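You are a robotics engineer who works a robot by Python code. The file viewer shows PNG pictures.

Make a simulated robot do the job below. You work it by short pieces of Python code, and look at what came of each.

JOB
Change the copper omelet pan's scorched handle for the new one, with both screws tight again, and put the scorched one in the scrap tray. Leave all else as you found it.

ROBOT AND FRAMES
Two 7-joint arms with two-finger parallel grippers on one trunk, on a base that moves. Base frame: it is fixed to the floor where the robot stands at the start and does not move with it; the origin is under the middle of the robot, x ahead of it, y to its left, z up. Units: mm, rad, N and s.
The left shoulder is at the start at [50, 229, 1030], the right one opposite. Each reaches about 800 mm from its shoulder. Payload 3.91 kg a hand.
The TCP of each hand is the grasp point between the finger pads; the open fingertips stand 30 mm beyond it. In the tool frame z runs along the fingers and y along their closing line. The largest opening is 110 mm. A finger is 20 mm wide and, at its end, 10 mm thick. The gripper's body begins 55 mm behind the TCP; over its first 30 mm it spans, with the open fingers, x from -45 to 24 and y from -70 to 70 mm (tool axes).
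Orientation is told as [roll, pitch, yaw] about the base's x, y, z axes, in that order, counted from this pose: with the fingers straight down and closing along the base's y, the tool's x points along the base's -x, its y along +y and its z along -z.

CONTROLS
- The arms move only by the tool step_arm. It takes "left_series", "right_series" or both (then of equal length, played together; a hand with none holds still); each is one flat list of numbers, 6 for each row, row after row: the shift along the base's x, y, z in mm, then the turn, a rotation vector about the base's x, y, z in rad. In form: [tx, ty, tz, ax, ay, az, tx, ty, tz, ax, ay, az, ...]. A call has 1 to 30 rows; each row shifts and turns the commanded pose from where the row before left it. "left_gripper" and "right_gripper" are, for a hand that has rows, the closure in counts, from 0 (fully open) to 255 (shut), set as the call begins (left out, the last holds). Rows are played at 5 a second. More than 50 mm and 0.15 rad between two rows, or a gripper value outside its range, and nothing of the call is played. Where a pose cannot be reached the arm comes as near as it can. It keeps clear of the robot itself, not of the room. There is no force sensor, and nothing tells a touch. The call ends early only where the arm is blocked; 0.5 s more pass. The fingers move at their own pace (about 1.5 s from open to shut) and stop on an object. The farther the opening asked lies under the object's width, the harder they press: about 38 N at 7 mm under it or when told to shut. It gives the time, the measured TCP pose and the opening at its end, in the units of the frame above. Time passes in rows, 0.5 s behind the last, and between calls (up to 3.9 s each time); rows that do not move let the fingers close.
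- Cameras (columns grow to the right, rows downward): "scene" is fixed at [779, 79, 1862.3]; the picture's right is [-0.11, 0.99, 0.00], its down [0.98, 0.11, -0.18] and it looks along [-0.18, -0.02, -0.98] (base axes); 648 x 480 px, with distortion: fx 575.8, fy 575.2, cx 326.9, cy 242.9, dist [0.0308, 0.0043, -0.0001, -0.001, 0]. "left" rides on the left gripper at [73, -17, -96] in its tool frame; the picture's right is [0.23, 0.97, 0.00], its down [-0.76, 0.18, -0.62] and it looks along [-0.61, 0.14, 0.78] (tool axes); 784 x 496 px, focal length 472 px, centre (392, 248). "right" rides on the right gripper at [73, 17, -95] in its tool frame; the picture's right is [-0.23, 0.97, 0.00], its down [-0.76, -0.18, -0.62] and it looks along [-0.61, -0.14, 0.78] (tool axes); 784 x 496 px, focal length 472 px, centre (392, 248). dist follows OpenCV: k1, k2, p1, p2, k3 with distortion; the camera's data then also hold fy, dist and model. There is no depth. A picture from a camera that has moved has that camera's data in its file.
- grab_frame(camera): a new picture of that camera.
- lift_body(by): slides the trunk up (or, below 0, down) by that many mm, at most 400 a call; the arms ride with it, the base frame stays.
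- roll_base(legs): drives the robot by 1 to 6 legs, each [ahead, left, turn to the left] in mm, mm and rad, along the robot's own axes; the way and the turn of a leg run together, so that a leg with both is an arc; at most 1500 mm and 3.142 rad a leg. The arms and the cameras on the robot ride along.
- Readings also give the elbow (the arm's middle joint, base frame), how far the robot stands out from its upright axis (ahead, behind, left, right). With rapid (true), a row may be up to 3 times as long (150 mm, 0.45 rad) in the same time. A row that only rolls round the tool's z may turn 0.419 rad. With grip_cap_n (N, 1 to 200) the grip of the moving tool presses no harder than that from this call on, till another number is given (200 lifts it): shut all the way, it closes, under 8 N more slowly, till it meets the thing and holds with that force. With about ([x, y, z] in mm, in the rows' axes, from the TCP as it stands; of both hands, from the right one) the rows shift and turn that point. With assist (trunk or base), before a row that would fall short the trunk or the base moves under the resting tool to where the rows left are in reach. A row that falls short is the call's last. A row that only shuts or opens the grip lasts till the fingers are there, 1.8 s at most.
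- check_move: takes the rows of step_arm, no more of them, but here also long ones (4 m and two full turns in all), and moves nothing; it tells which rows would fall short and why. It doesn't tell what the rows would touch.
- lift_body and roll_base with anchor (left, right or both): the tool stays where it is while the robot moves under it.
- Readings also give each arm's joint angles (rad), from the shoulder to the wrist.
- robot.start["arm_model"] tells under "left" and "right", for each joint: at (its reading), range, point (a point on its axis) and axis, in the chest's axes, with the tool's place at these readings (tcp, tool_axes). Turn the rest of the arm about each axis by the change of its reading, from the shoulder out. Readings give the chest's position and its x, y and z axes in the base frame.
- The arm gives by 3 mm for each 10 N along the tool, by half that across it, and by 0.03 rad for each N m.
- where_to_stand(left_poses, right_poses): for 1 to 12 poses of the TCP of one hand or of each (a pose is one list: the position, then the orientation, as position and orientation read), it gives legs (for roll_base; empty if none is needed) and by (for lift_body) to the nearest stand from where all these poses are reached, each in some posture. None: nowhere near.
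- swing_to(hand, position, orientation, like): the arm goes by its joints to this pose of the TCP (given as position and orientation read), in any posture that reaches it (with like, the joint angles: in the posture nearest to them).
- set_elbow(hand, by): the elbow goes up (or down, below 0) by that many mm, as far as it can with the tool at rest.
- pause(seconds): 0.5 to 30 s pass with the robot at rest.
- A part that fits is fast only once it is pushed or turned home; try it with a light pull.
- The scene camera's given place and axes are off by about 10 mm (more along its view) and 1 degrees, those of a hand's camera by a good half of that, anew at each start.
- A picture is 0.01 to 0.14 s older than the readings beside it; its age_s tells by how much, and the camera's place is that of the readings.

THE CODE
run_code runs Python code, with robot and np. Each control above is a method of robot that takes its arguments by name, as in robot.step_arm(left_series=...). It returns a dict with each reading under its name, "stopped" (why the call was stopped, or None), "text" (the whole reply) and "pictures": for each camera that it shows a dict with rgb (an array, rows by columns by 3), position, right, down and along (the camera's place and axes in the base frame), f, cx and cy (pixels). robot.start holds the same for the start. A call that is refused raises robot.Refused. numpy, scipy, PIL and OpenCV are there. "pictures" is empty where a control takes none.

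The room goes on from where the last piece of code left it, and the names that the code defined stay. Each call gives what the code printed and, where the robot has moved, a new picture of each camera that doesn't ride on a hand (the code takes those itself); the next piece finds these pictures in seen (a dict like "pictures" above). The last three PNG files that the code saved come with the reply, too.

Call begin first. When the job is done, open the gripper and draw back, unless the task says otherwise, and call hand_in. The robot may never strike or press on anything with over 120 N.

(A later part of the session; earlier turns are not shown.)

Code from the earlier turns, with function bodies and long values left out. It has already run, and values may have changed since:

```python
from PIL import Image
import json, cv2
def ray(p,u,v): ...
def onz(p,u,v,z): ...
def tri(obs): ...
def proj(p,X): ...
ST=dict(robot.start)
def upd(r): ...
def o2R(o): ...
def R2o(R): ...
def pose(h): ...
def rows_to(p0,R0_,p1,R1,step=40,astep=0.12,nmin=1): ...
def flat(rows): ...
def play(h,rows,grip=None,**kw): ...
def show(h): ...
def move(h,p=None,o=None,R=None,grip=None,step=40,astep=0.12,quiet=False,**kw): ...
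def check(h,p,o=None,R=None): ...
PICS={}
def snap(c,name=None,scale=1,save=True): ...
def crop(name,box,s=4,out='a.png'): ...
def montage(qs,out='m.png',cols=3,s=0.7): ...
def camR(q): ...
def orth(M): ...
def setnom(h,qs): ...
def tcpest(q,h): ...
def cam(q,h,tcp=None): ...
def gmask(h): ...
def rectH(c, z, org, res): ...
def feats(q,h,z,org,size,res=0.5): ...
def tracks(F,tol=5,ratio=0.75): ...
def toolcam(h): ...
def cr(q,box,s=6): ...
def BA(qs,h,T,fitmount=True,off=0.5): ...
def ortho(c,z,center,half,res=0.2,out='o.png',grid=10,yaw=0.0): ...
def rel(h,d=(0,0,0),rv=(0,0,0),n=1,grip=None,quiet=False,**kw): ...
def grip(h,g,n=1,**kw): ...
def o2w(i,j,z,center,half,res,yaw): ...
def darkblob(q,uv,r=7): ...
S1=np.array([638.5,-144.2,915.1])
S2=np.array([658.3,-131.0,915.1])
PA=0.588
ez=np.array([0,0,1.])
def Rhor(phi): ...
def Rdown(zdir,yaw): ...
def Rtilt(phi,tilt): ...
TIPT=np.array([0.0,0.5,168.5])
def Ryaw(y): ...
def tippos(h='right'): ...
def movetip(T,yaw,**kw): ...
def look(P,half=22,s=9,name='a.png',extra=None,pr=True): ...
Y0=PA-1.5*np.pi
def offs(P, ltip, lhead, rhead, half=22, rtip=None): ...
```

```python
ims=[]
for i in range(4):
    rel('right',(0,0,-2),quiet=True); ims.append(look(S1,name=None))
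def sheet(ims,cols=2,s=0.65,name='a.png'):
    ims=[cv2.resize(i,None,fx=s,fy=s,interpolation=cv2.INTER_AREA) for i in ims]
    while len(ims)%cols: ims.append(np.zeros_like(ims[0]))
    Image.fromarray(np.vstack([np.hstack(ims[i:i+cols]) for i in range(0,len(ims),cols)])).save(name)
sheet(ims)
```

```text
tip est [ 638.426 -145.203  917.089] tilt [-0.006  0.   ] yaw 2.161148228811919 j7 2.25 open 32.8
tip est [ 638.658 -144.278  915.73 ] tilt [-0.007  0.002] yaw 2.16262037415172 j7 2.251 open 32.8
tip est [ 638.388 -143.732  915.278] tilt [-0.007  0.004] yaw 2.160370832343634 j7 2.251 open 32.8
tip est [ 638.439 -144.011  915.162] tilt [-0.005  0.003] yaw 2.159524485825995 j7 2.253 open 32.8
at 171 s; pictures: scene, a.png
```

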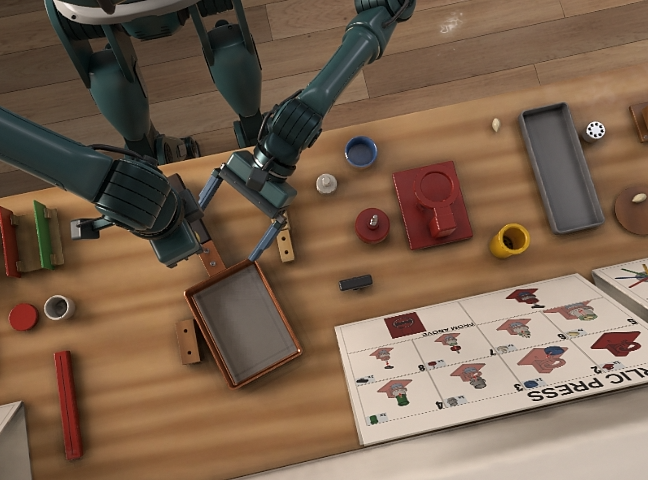

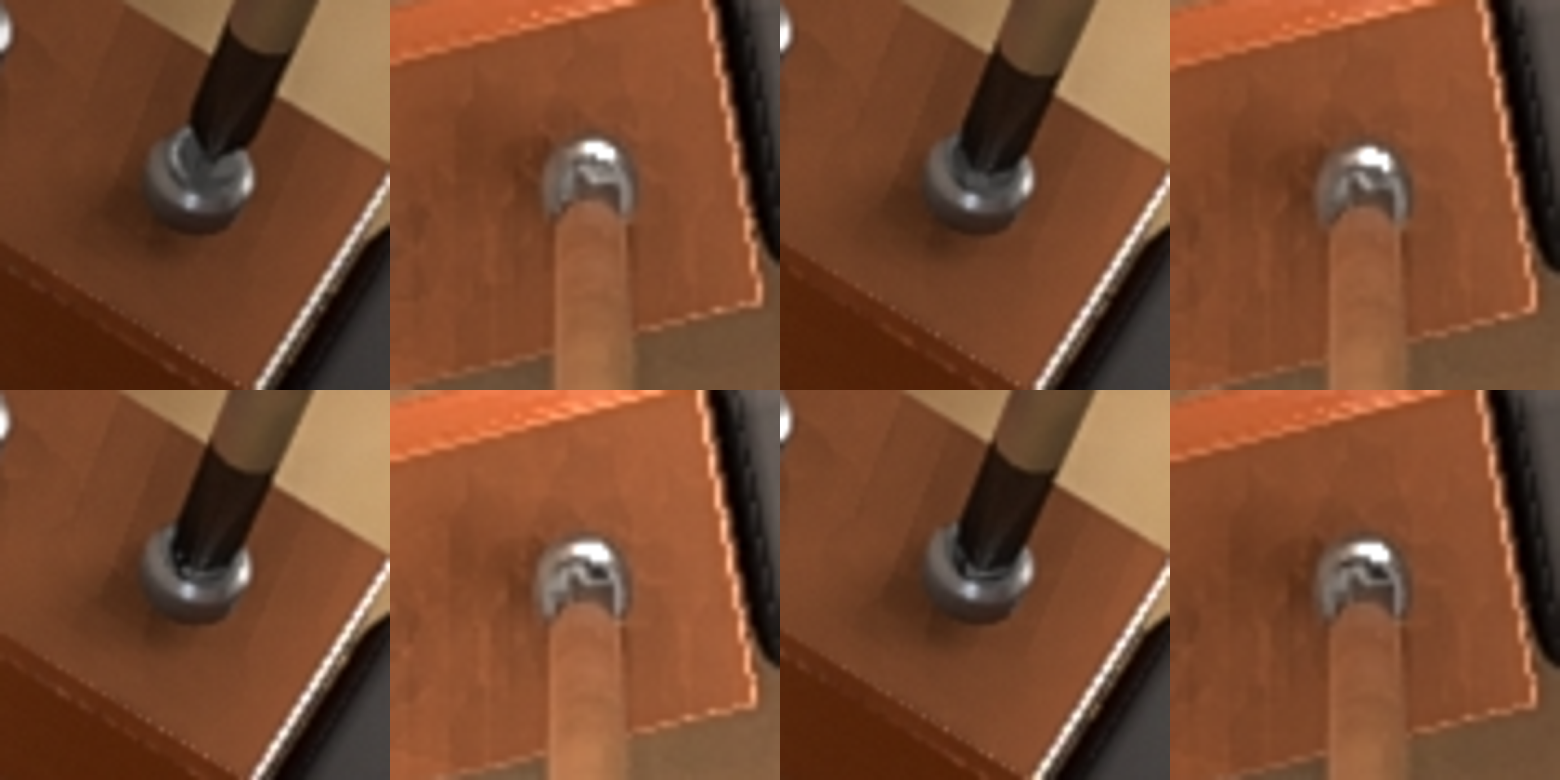

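```python
def turn(a,dz=0.0,per=0.15,quiet=True):
    n=int(np.ceil(abs(a)/per-1e-6)); return rel('right',(0,0,dz),(0,0,a),n=n,quiet=quiet)
A0=snap('left','A0',save=False)
ims=[]
for i in range(2):
    turn(0.15,per=0.075); ims.append(look(S1,name=None))
sheet(ims)
snap('left','A1',1)
```

```text
tip est [ 638.987 -144.306  915.651] tilt [-0.004  0.005] yaw 2.308703568535513 j7 2.121 open 32.8
tip est [ 638.933 -144.601  915.451] tilt [-0.002  0.004] yaw 2.454316079729069 j7 1.991 open 32.8
at 172 s; pictures: scene, a.png, A1.png
```

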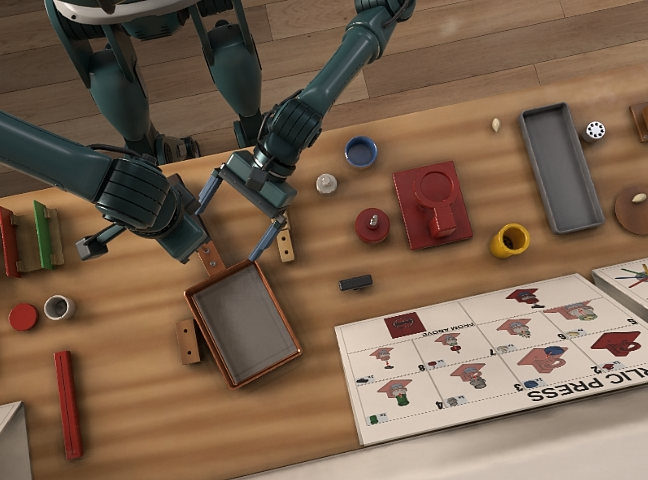

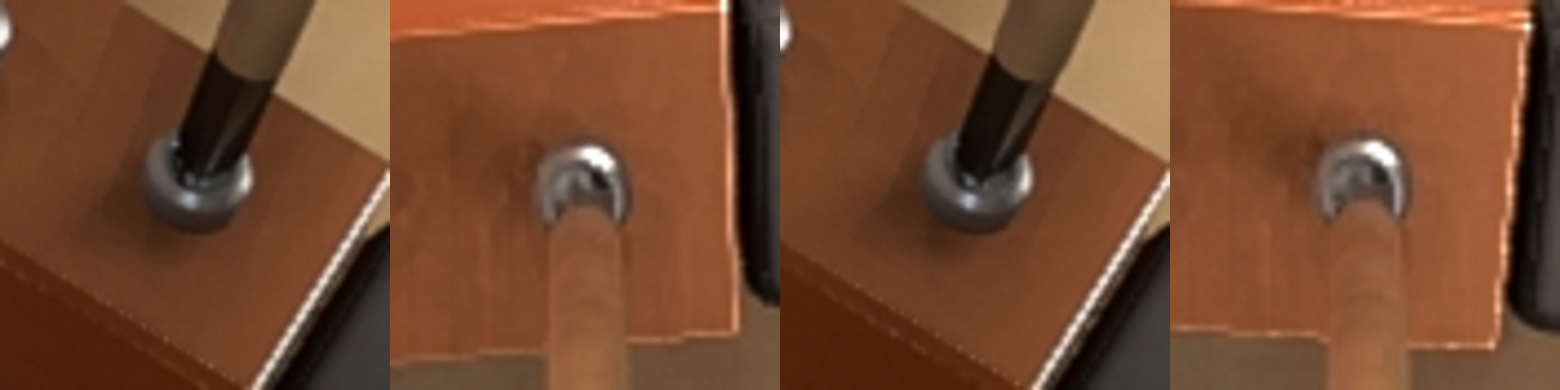

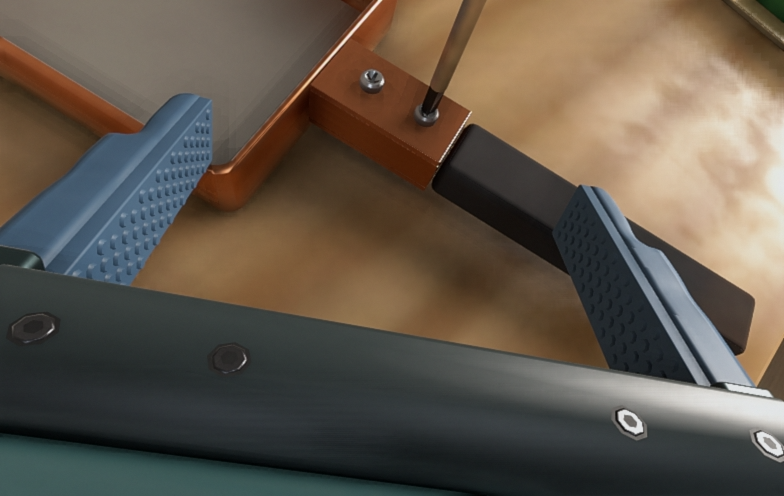

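```python
ims=[]
turn(0.4,per=0.1); ims.append(look(S1,name=None))
turn(np.pi/2-0.7); ims.append(look(S1,name=None))
sheet(ims)
A1=snap('left','A1',1)
```

```text
tip est [ 638.812 -143.349  914.684] tilt [-0.004  0.006] yaw 2.8586608147840895 j7 1.62 open 32.8
tip est [ 638.603 -144.231  914.839] tilt [-0.005  0.003] yaw -2.5651833700368356 j7 0.813 open 32.8
at 175 s; pictures: scene, a.png, A1.png
```

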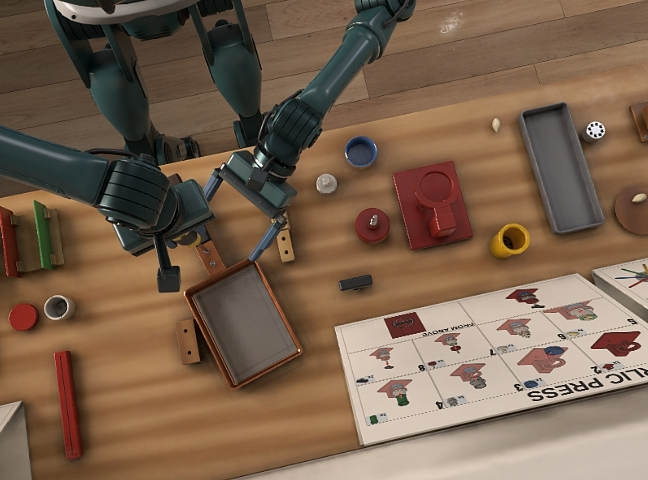

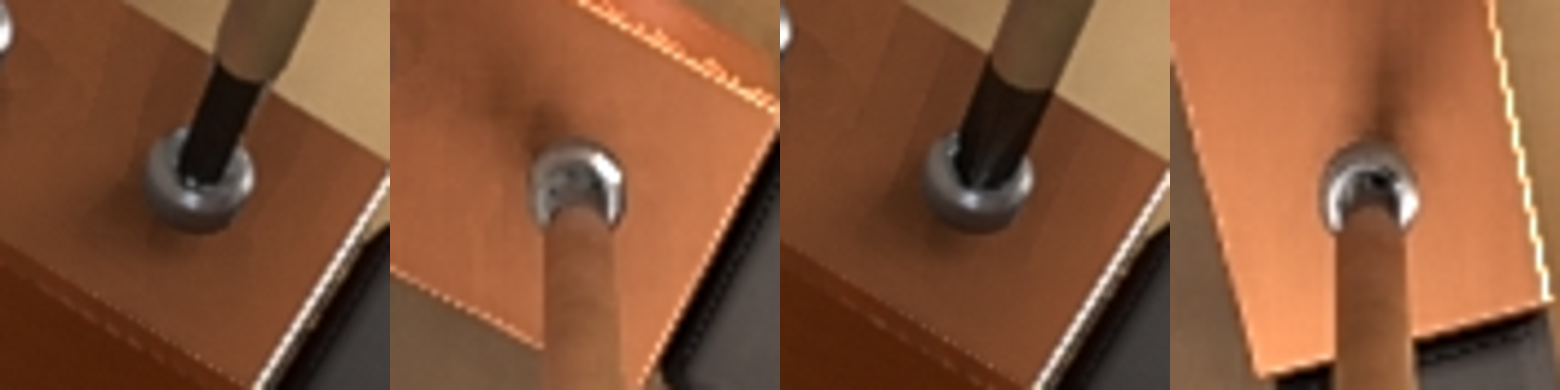

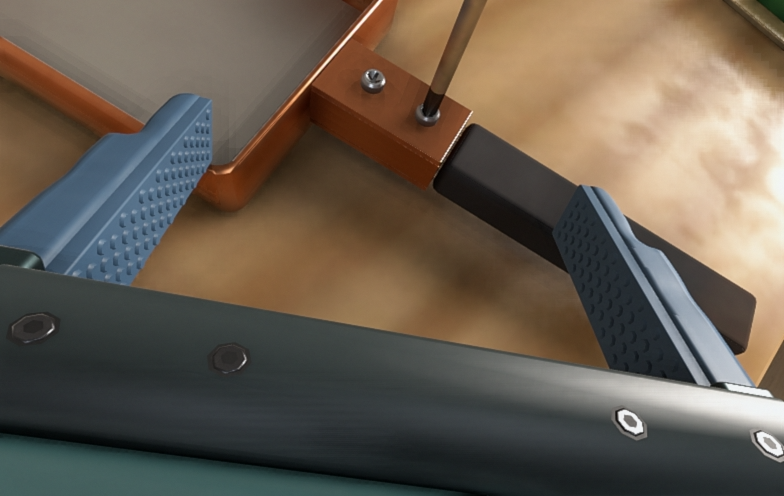

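```python
ims=[]
turn(np.pi/2); ims.append(look(S1,name=None))
turn(np.pi/2); ims.append(look(S1,name=None))
rel('right',(0,0,6),n=2,quiet=True); ims.append(look(S1,name=None))
rel('right',(0,0,6),n=2,quiet=True); ims.append(look(S1,name=None))
sheet(ims)
Image.fromarray(np.hstack([cr(PICS['L26'],(350,50,460,140),7),cr(PICS['ql'],(350,50,460,140),7)])).save('b.png')
```

```text
tip est [ 638.58  -144.586  914.865] tilt [-0.     0.002] yaw -0.9828807909166868 j7 -0.702 open 32.8
tip est [ 638.287 -144.988  915.048] tilt [-0.    -0.003] yaw 0.5860315512013956 j7 -2.244 open 32.8
tip est [ 639.648 -144.205  917.886] tilt [ 0.003 -0.002] yaw 0.5859698726448594 j7 -2.244 open 32.8
tip est [ 640.343 -145.161  922.602] tilt [ 0.004 -0.001] yaw 0.5860502967104052 j7 -2.246 open 32.8
at 182 s; pictures: scene, a.png, b.png
```

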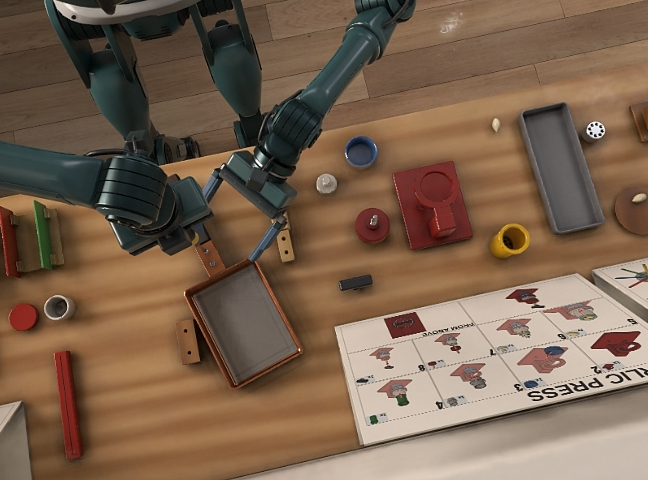

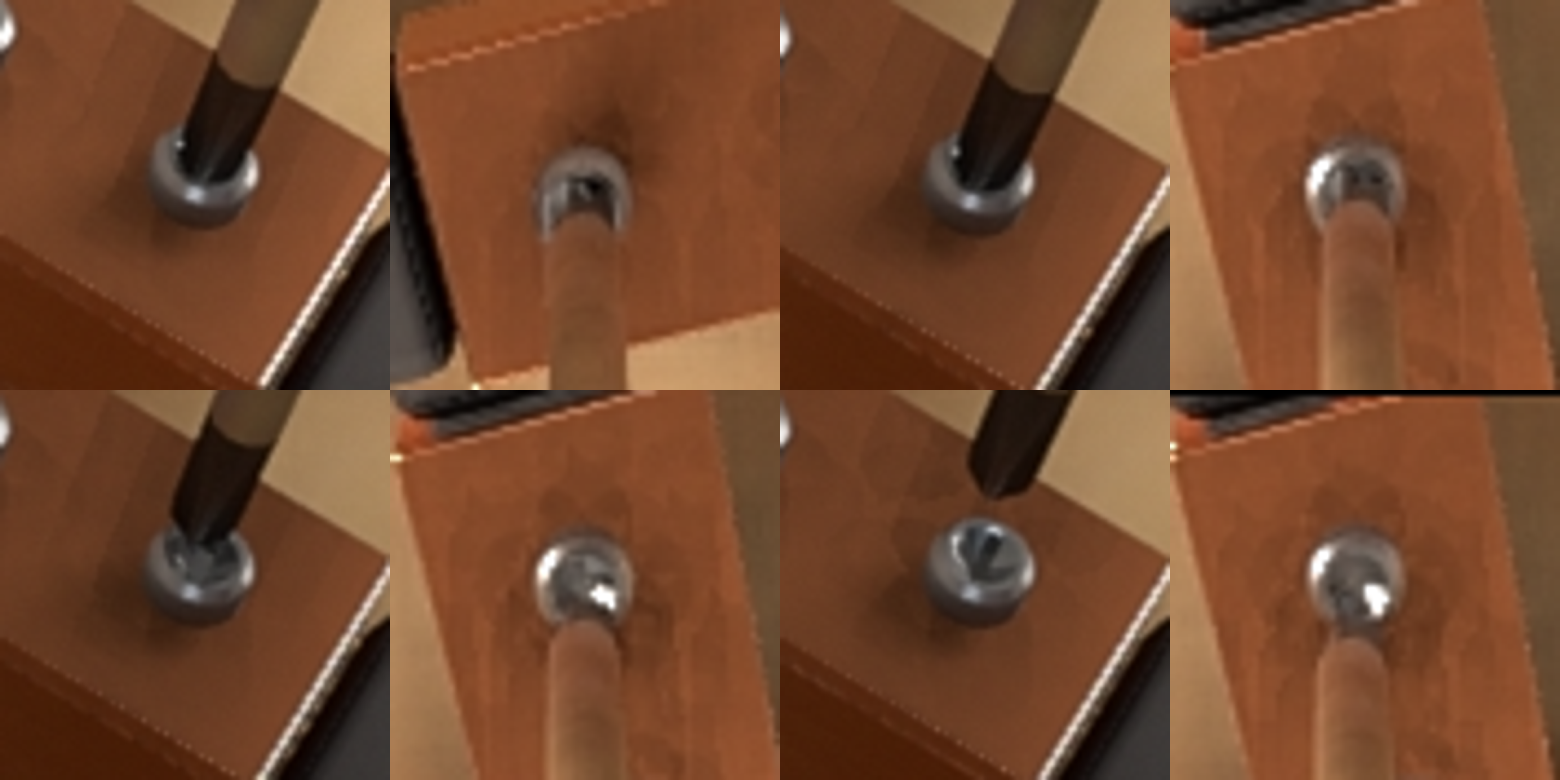

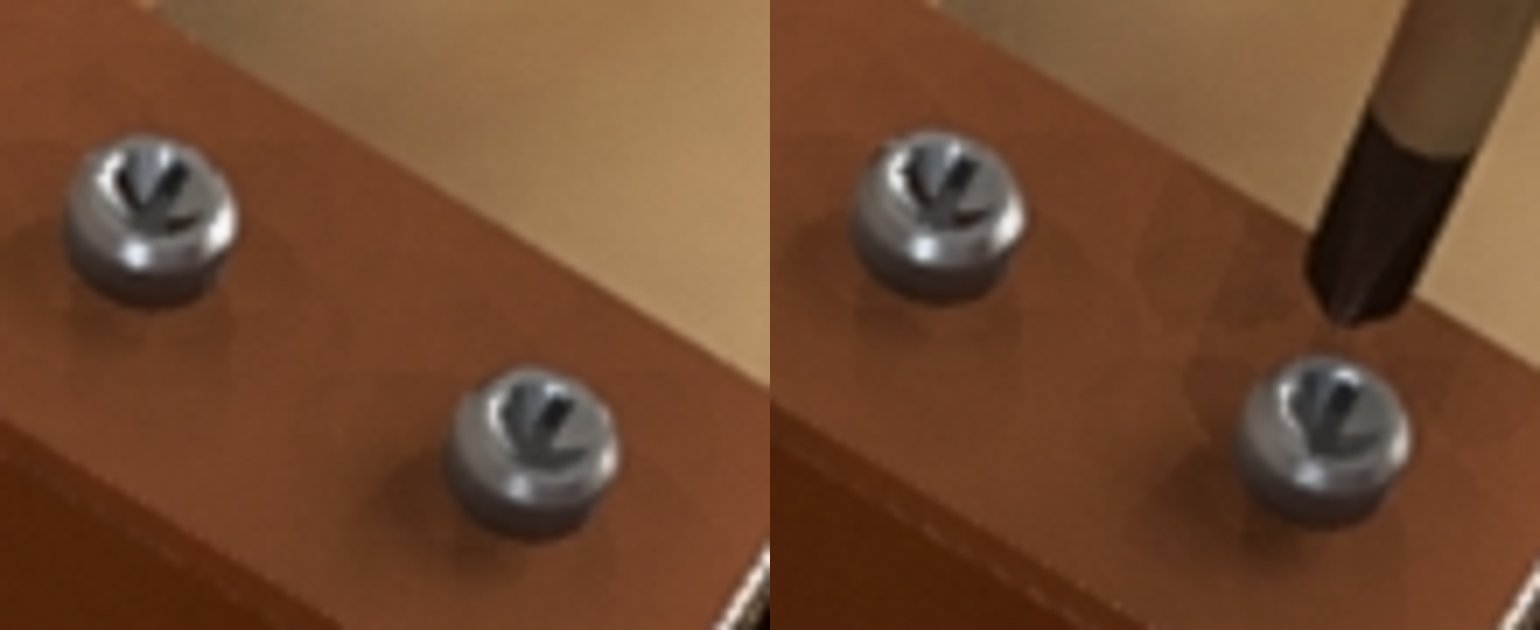

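```python
turn(-1.5*np.pi,per=0.3)
ims=[look(S1,name=None)]
rel('right',(0,0,-5),n=2,quiet=True); ims.append(look(S1,name=None))
sheet(ims)
```

```text
tip est [ 638.376 -144.359  923.024] tilt [-0.004  0.003] yaw 2.159846250242628 j7 2.251 open 32.8
tip est [ 638.65  -144.242  918.987] tilt [-0.004  0.002] yaw 2.1625711921041173 j7 2.251 open 32.8
at 186 s; pictures: scene, a.png
```

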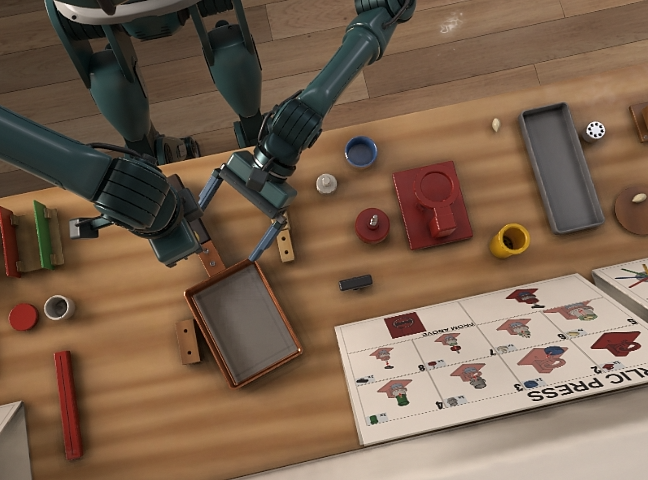

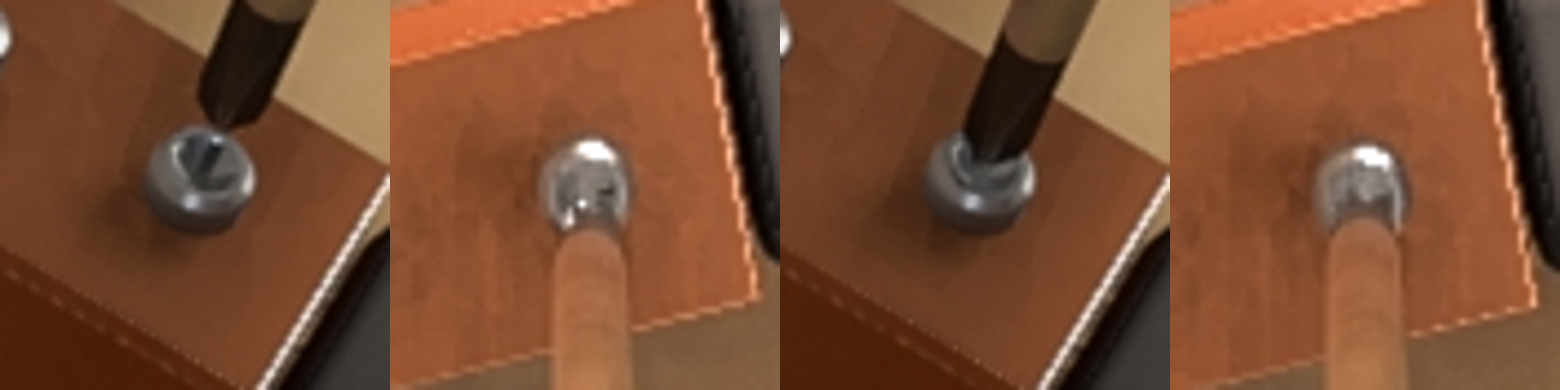

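```python
def gray(q): return cv2.cvtColor(q['rgb'],cv2.COLOR_RGB2GRAY).astype(np.float32)
def match(ref,uv,q,guess,r=11,sr=14,up=4):
    a=cv2.resize(cv2.getRectSubPix(ref['rgb'],(2*r+1,2*r+1),tuple(map(float,uv))),None,fx=up,fy=up,interpolation=cv2.INTER_CUBIC)
    b=cv2.resize(cv2.getRectSubPix(q['rgb'],(2*(r+sr)+1,2*(r+sr)+1),tuple(map(float,guess))),None,fx=up,fy=up,interpolation=cv2.INTER_CUBIC)
    m=cv2.matchTemplate(b,a,cv2.TM_CCOEFF_NORMED); _,mx,_,loc=cv2.minMaxLoc(m)
    return np.array(guess)+np.array(loc)/up-sr,mx
REF=PICS['L26']; uv1=np.array([425.6,114.2]); uv2=np.array([371.2,80.9]); uvc=np.array([468.,113.])
def rise(P,uv,q=None,guess=0):
    q=q or PICS['ql']; c=cam(q,'left'); jz=proj(c,P+ez)-proj(c,P)
    cc,m0=match(REF,uvc,q,uvc,r=8,sr=8); sh=cc-uvc
    a,m=match(REF,uv,q,uv+sh+jz*guess); d=a-uv-sh
    h=d@jz/(jz@jz); print('rise %.2f'%h,'side px %.1f'%(np.cross(np.r_[jz,0],np.r_[d,0])[2]/np.linalg.norm(jz)),'shift',sh,'q %.2f %.2f'%(m0,m)); return h
rise(S1,uv1,PICS['A0']);
ims=[]
rel('right',(0,0,-5.5),n=2,quiet=True)
for k in range(2):
    ims.append(look(S1,name=None))
    turn(1.5*np.pi,dz=0.9,per=0.2); ims.append(look(S1,name=None))
    rel('right',(0,0,12),n=2,quiet=True)
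    turn(-1.5*np.pi,per=0.35); ims.append(look(S1,name=None)); h=rise(S1,uv1); rise(S2,uv2)
    if k==0: rel('right',(0,0,-12),n=4,quiet=True)
sheet(ims,cols=3,s=0.45)
```

```text
rise -0.68 side px -0.3 shift [ 0.75 -0.75] q 0.99 0.43
tip est [ 638.388 -145.495  915.004] tilt [-0.005  0.001] yaw 2.16251023486409 j7 2.253 open 32.8
tip est [ 638.043 -144.588  915.774] tilt [-0.003 -0.004] yaw 0.5804431003318833 j7 -2.241 open 32.8
tip est [ 638.723 -145.38   924.676] tilt [0.    0.004] yaw 2.1560857066105825 j7 2.255 open 32.8
rise 0.99 side px 0.3 shift [ 2.5  -1.75] q 0.98 0.95
rise -0.39 side px 0.2 shift [ 2.5  -1.75] q 0.98 0.98
tip est [ 638.611 -144.842  916.101] tilt [0.    0.003] yaw 2.1600964329705112 j7 2.258 open 32.8
tip est [ 638.46  -144.609  917.07 ] tilt [-0.002  0.   ] yaw 0.5825860745457059 j7 -2.241 open 32.8
tip est [ 638.842 -144.797  924.692] tilt [-0.002  0.   ] yaw 2.160529354198953 j7 2.258 open 32.8
rise 1.48 side px 0.5 shift [ 2.5  -1.75] q 0.98 0.95
rise -0.39 side px 0.2 shift [ 2.5  -1.75] q 0.98 0.98
at 206 s; pictures: scene, a.png
```

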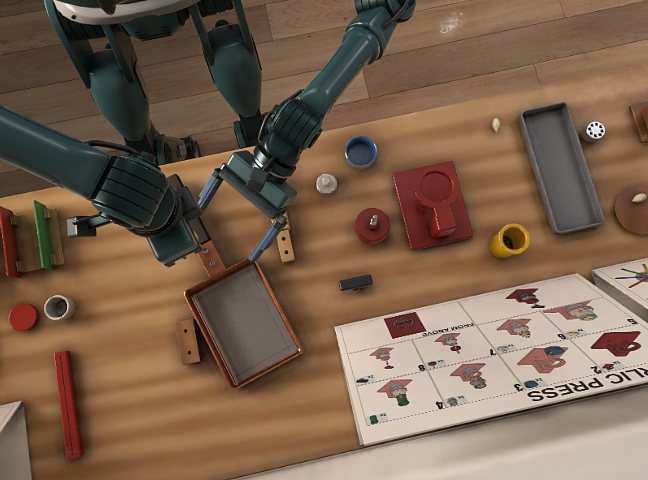

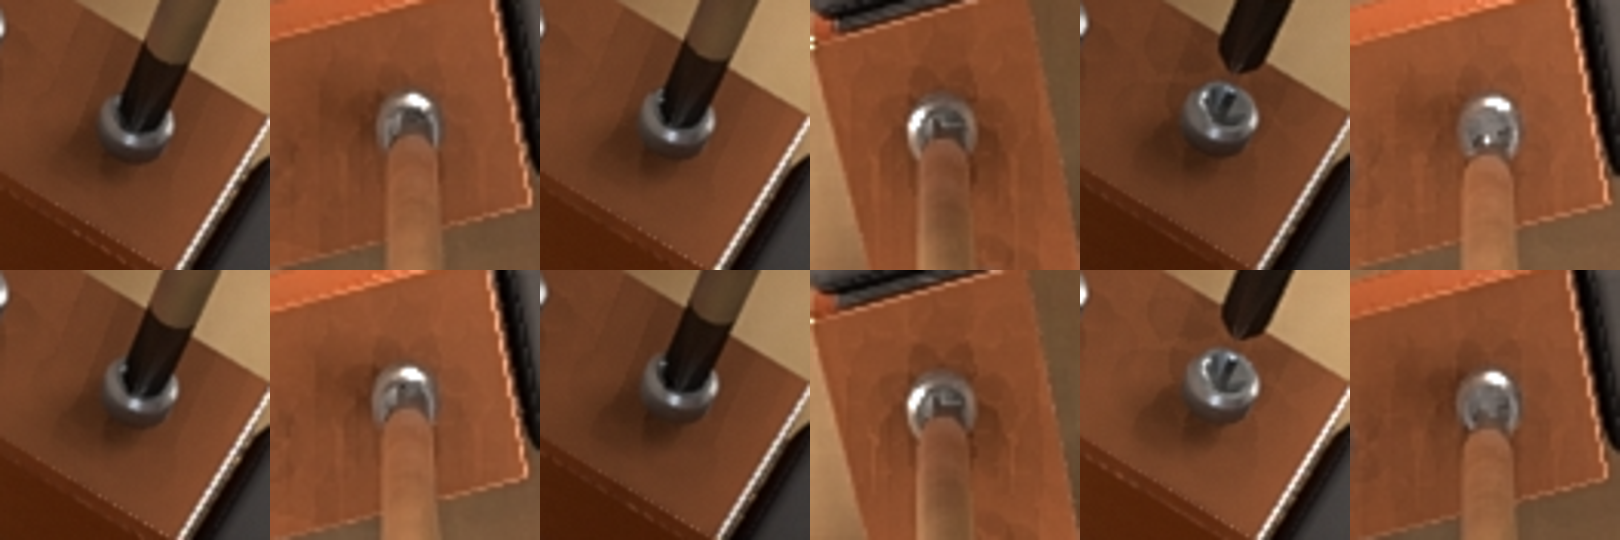

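```python
def rise(P,uv,q=None,guess=0,pr=True):
    q=q or PICS['ql']; c=cam(q,'left'); jz=proj(c,P+ez)-proj(c,P)
    cc,m0=match(REF,uvc,q,uvc,r=8,sr=8); sh=cc-uvc
    a,m=match(REF,uv,q,uv+sh+jz*guess); d=a-uv-sh
    h=d@jz/(jz@jz)+0.39
    if pr: print('rise %.2f'%h,'side px %.1f'%(np.cross(np.r_[jz,0],np.r_[d,0])[2]/np.linalg.norm(jz)),'shift',sh,'q %.2f %.2f'%(m0,m))
    return h,m
def unscrew(P,uv,h,n,first_down=12):
    ims=[]
    for k in range(n):
        rel('right',(0,0,-(first_down if k==0 else 12)),n=4,quiet=True)
        turn(1.5*np.pi,dz=0.6,per=0.2); ims.append(look(P+ez*h,name=None)[:,:600])
        rel('right',(0,0,12),n=3,quiet=True)
        ims.append(look(P+ez*h,name=None,pr=False)[:,:600]); h2,m=rise(P,uv,guess=h)
        if m<0.8 or abs(h2-h-0.6)>0.4: print('STOP (not rewound)'); h=h2; break
        h=h2
        turn(-1.5*np.pi,per=0.35)
    sheet(ims,cols=4,s=0.6); return h
h1=unscrew(S1,uv1,1.87,4,first_down=12.4)
```

```text
tip est [ 637.516 -145.768  916.541] tilt [-0.004 -0.001] yaw 0.5846902161513972 j7 -2.244 open 32.8
rise 2.50 side px 0.4 shift [ 2.25 -1.25] q 0.99 0.95
tip est [ 638.347 -144.24   918.404] tilt [-0.004 -0.   ] yaw 0.581967167759962 j7 -2.244 open 32.8
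rise 3.33 side px -0.1 shift [ 2.   -1.25] q 0.98 0.91
tip est [ 638.518 -143.809  917.458] tilt [-0.005  0.004] yaw 0.5849943273593018 j7 -2.248 open 32.8
rise 3.42 side px -0.6 shift [ 2.   -1.25] q 0.98 0.87
STOP (not rewound)
at 234 s; pictures: scene, a.png
```

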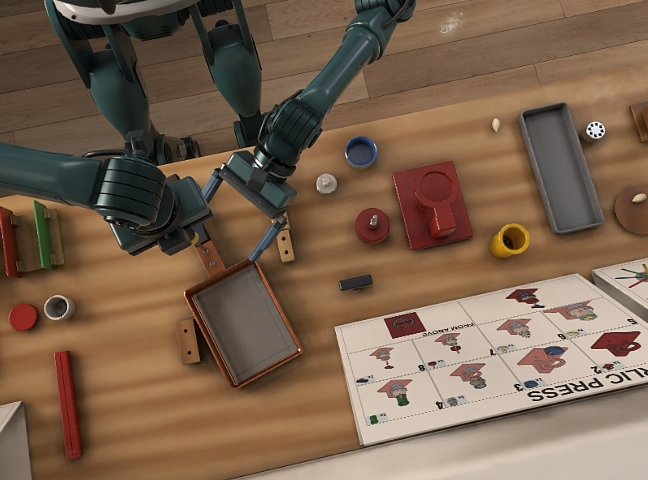

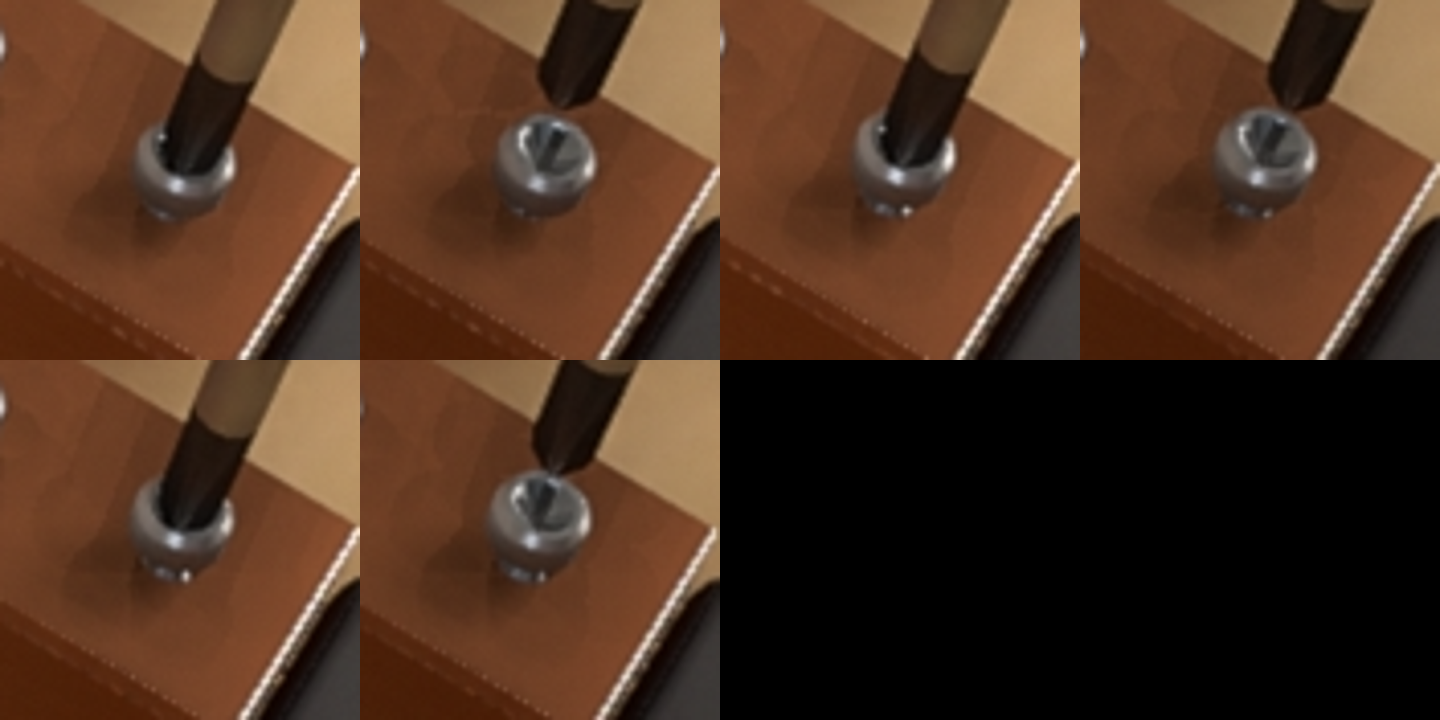

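```python
turn(-1.5*np.pi,per=0.35)
h1=unscrew(S1,uv1,3.4,1,first_down=12.3)
```

```text
tip est [ 638.632 -143.945  917.927] tilt [-0.004 -0.001] yaw 0.5794804244888182 j7 -2.244 open 32.8
rise 3.53 side px 0.2 shift [ 2. -2.] q 1.00 0.85
STOP (not rewound)
at 245 s; pictures: scene, a.png
```

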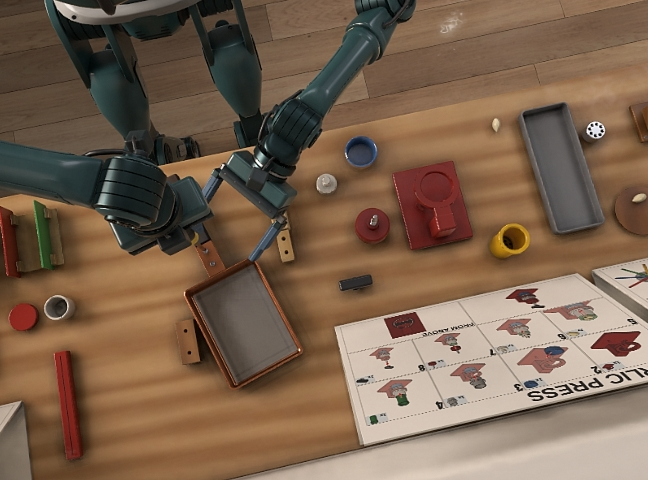

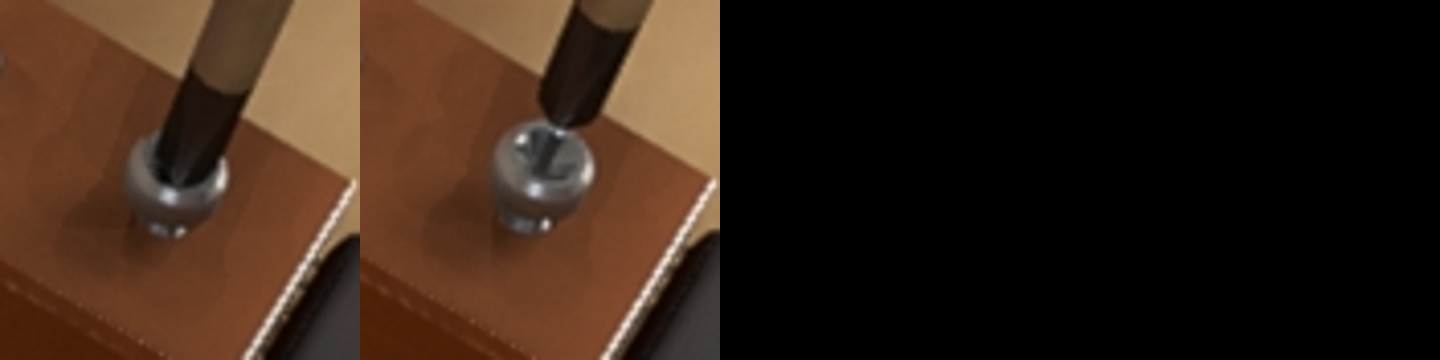

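```python
B0=PICS['ql']
def stroke(down=12,dz=0.0,a=1.5*np.pi):
    turn(-a,per=0.35); rel('right',(0,0,-down),n=4,quiet=True); turn(a,dz=dz,per=0.2); im=look(S1,name=None); rel('right',(0,0,12),n=3,quiet=True); return im
stroke(12.6,0.3); B1=snap('left','B1',save=False); stroke(12,0.3); B2=snap('left','B2',save=False)
Image.fromarray(np.hstack([cr(q,(350,50,480,140),4) for q in (B0,B1,B2)])).save('b.png')
for q in (B0,B1,B2):
    print(match(B0,(429.5,107),q,(429.5,107),r=10),match(B0,(373.5,79),q,(373.5,79),r=10))
```

```text
tip est [ 637.8   -144.251  917.039] tilt [-0.002 -0.002] yaw 0.5736933358894689 j7 -2.238 open 32.8
tip est [ 637.581 -143.289  917.356] tilt [-0.     0.002] yaw 0.5807742343557243 j7 -2.238 open 32.8
(array([429.5, 107. ]), 0.9984784126281738) (array([373.5,  79. ]), 0.9995360374450684)
(array([429.  , 108.25]), 0.9286401867866516) (array([373.25,  80.25]), 0.9846978783607483)
(array([429.75, 108.  ]), 0.9479349255561829) (array([373.5,  80. ]), 0.9932417273521423)
at 265 s; pictures: scene, b.png
```

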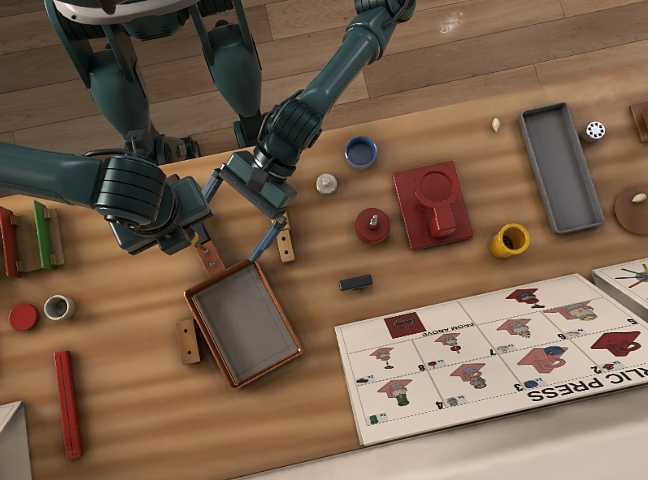

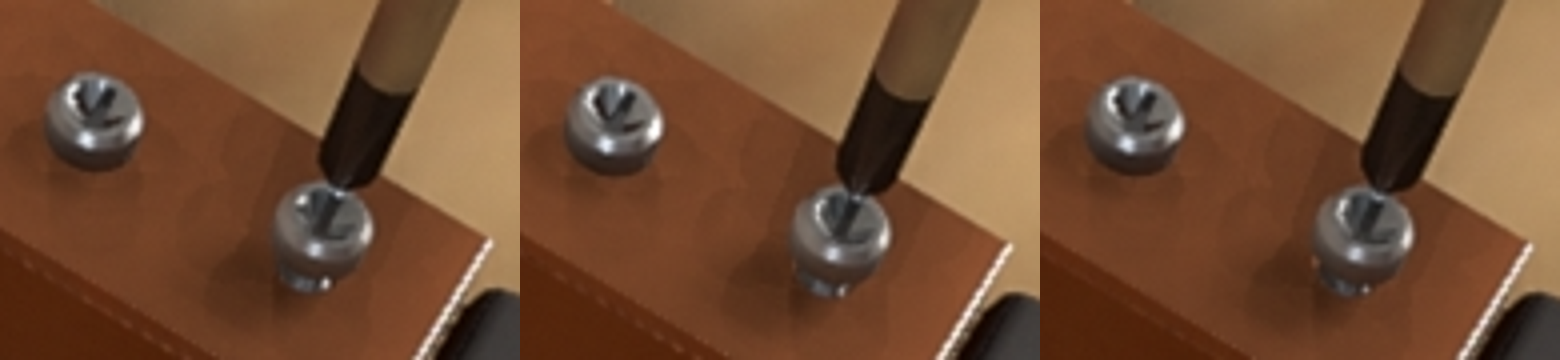

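```python
rel('right',(0,0,4),quiet=True)
rel('right',S2-S1,n=2,quiet=True)
turn(-1.5*np.pi,per=0.35)
print(tippos())
rel('right',(0,0,-7),n=2,quiet=True)
look(S2);
```

```text
[ 658.034 -132.264  926.804]
tip est [ 657.938 -132.037  920.873] tilt [-0.004 -0.001] yaw 2.1531745358844905 j7 2.243 open 32.8
at 271 s; pictures: scene, a.png
```

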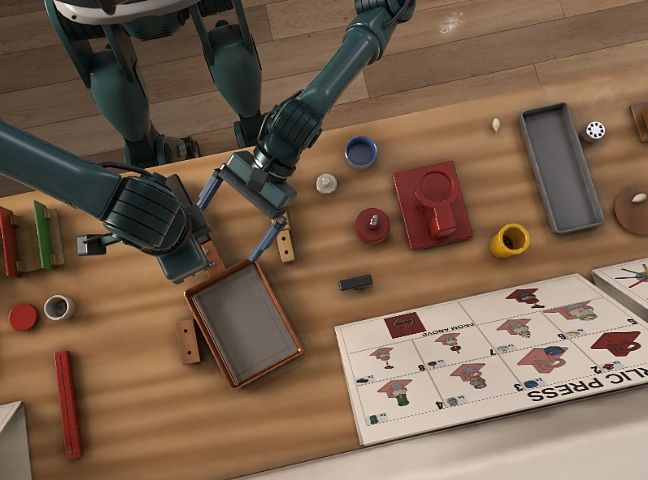

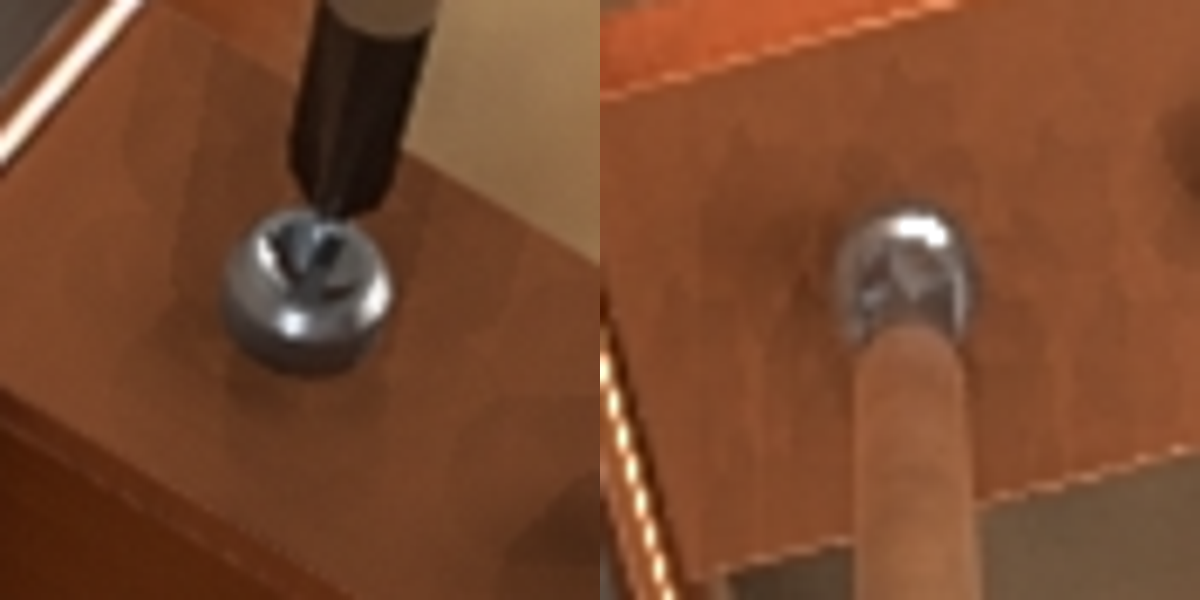

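```python
x=offs(S2,(330,220),(311,264),(908,292))
rel('right',(-x[0],-x[1],-x[2]+1),n=2,quiet=True); ims=[look(S2,name=None)]
rel('right',(0,0,-6.5),n=4,quiet=True); ims.append(look(S2,name=None))
turn(0.3,per=0.075); ims.append(look(S2,name=None))
turn(0.4,per=0.1); ims.append(look(S2,name=None))
sheet(ims)
```

```text
tip-head [-0.306 -0.279  3.824] res px [-0.123 -0.049  0.175 -0.083] px [377.4    70.267] [374.613  76.72 ] [396.51   38.782] [395.88  37.12]
tip est [ 658.472 -130.72   918.351] tilt [-0.004  0.   ] yaw 2.153363989549274 j7 2.244 open 32.8
tip est [ 658.288 -131.561  915.452] tilt [-0.004  0.002] yaw 2.151579197159675 j7 2.246 open 32.8
tip est [ 658.707 -132.222  915.54 ] tilt [-0.001  0.003] yaw 2.443463747472996 j7 1.974 open 32.8
tip est [ 658.306 -131.729  914.903] tilt [-0.001  0.003] yaw 2.848042256003234 j7 1.595 open 32.8
at 275 s; pictures: scene, a.png
```

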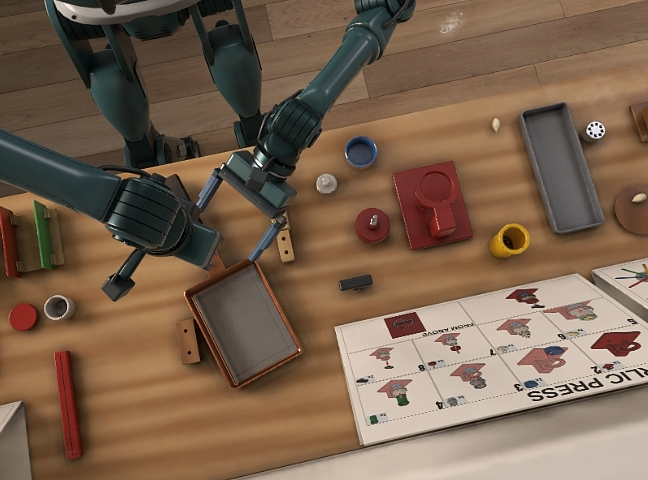

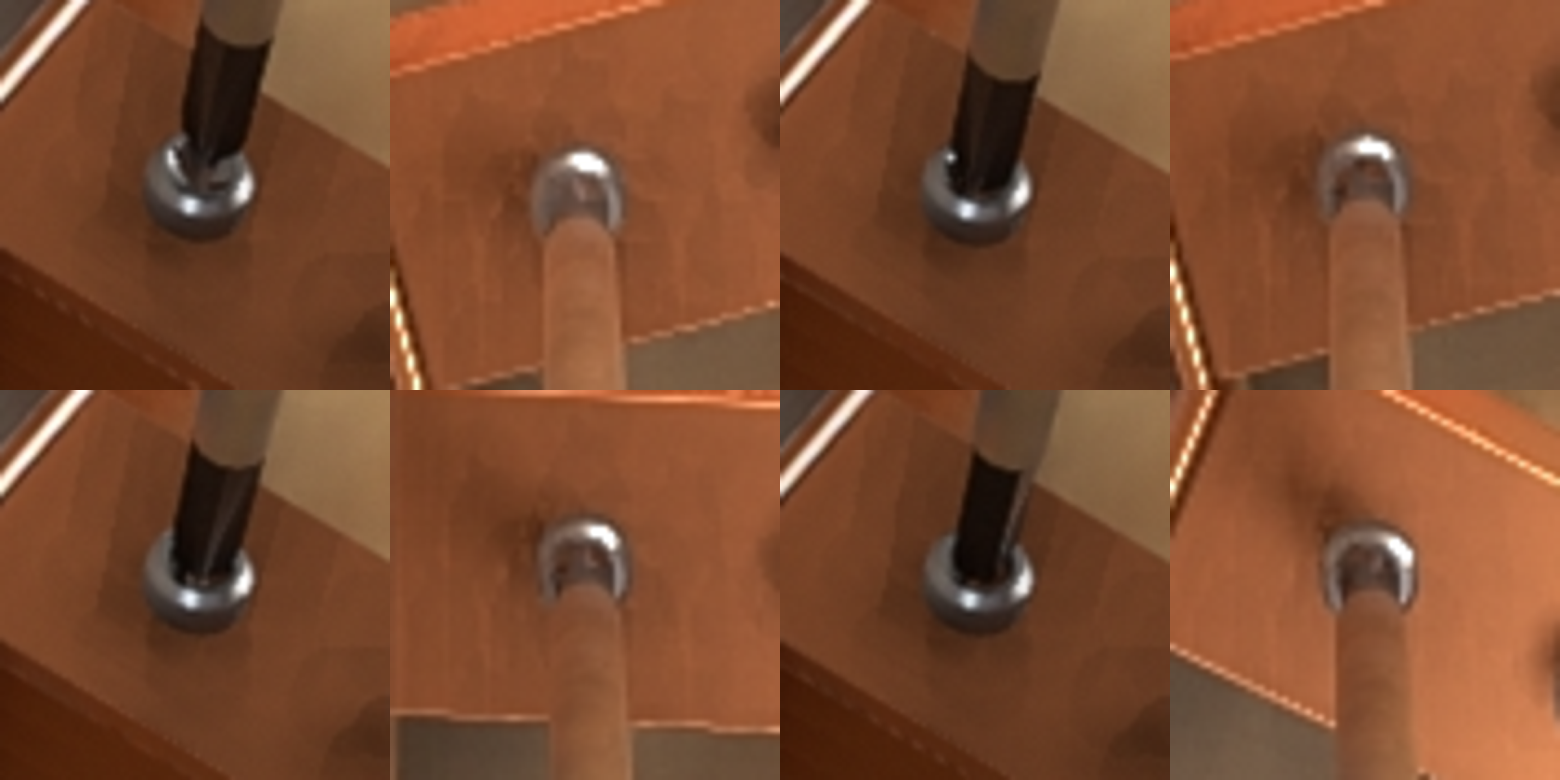

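```python
turn(1.5*np.pi-0.7,dz=0.6,per=0.2); rel('right',(0,0,12),n=3,quiet=True)
look(S2,name=None); h2,m=rise(S2,uv2)
turn(-1.5*np.pi,per=0.35)
h2=unscrew(S2,uv2,h2,6)
```

```text
tip est [ 659.484 -130.389  923.647] tilt [0.    0.003] yaw 0.5783882321802378 j7 -2.328 open 32.8
rise 0.42 side px 0.2 shift [ 2.25 -1.25] q 0.99 0.97
tip est [ 658.641 -131.274  915.767] tilt [-0.007  0.004] yaw 0.5775415749875976 j7 -2.327 open 32.8
rise 1.00 side px 0.4 shift [ 2. -1.] q 0.99 0.96
tip est [ 658.739 -130.651  915.847] tilt [-0.005  0.001] yaw 0.577134081657428 j7 -2.321 open 32.8
rise 1.42 side px 0.2 shift [ 2.  -1.5] q 0.97 0.97
tip est [ 658.219 -129.7    916.78 ] tilt [0.    0.002] yaw 0.5776607786563152 j7 -2.32 open 32.8
rise 2.14 side px 0.4 shift [ 2.   -1.25] q 0.98 0.95
tip est [ 658.303 -130.52   918.267] tilt [-0.004  0.007] yaw 0.5773377546968574 j7 -2.323 open 32.8
rise 2.56 side px 0.2 shift [ 2.  -1.5] q 0.97 0.93
tip est [ 658.337 -131.191  917.485] tilt [-0.003  0.002] yaw 0.57558628176552 j7 -2.321 open 32.8
rise 3.23 side px 1.2 shift [ 2.  -1.5] q 0.98 0.81
tip est [ 658.687 -130.37   917.444] tilt [-0.     0.005] yaw 0.5683468750971257 j7 -2.313 open 32.8
rise 2.96 side px 0.3 shift [ 2.   -1.75] q 0.99 0.96
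STOP (not rewound)
at 344 s; pictures: scene, a.png
```

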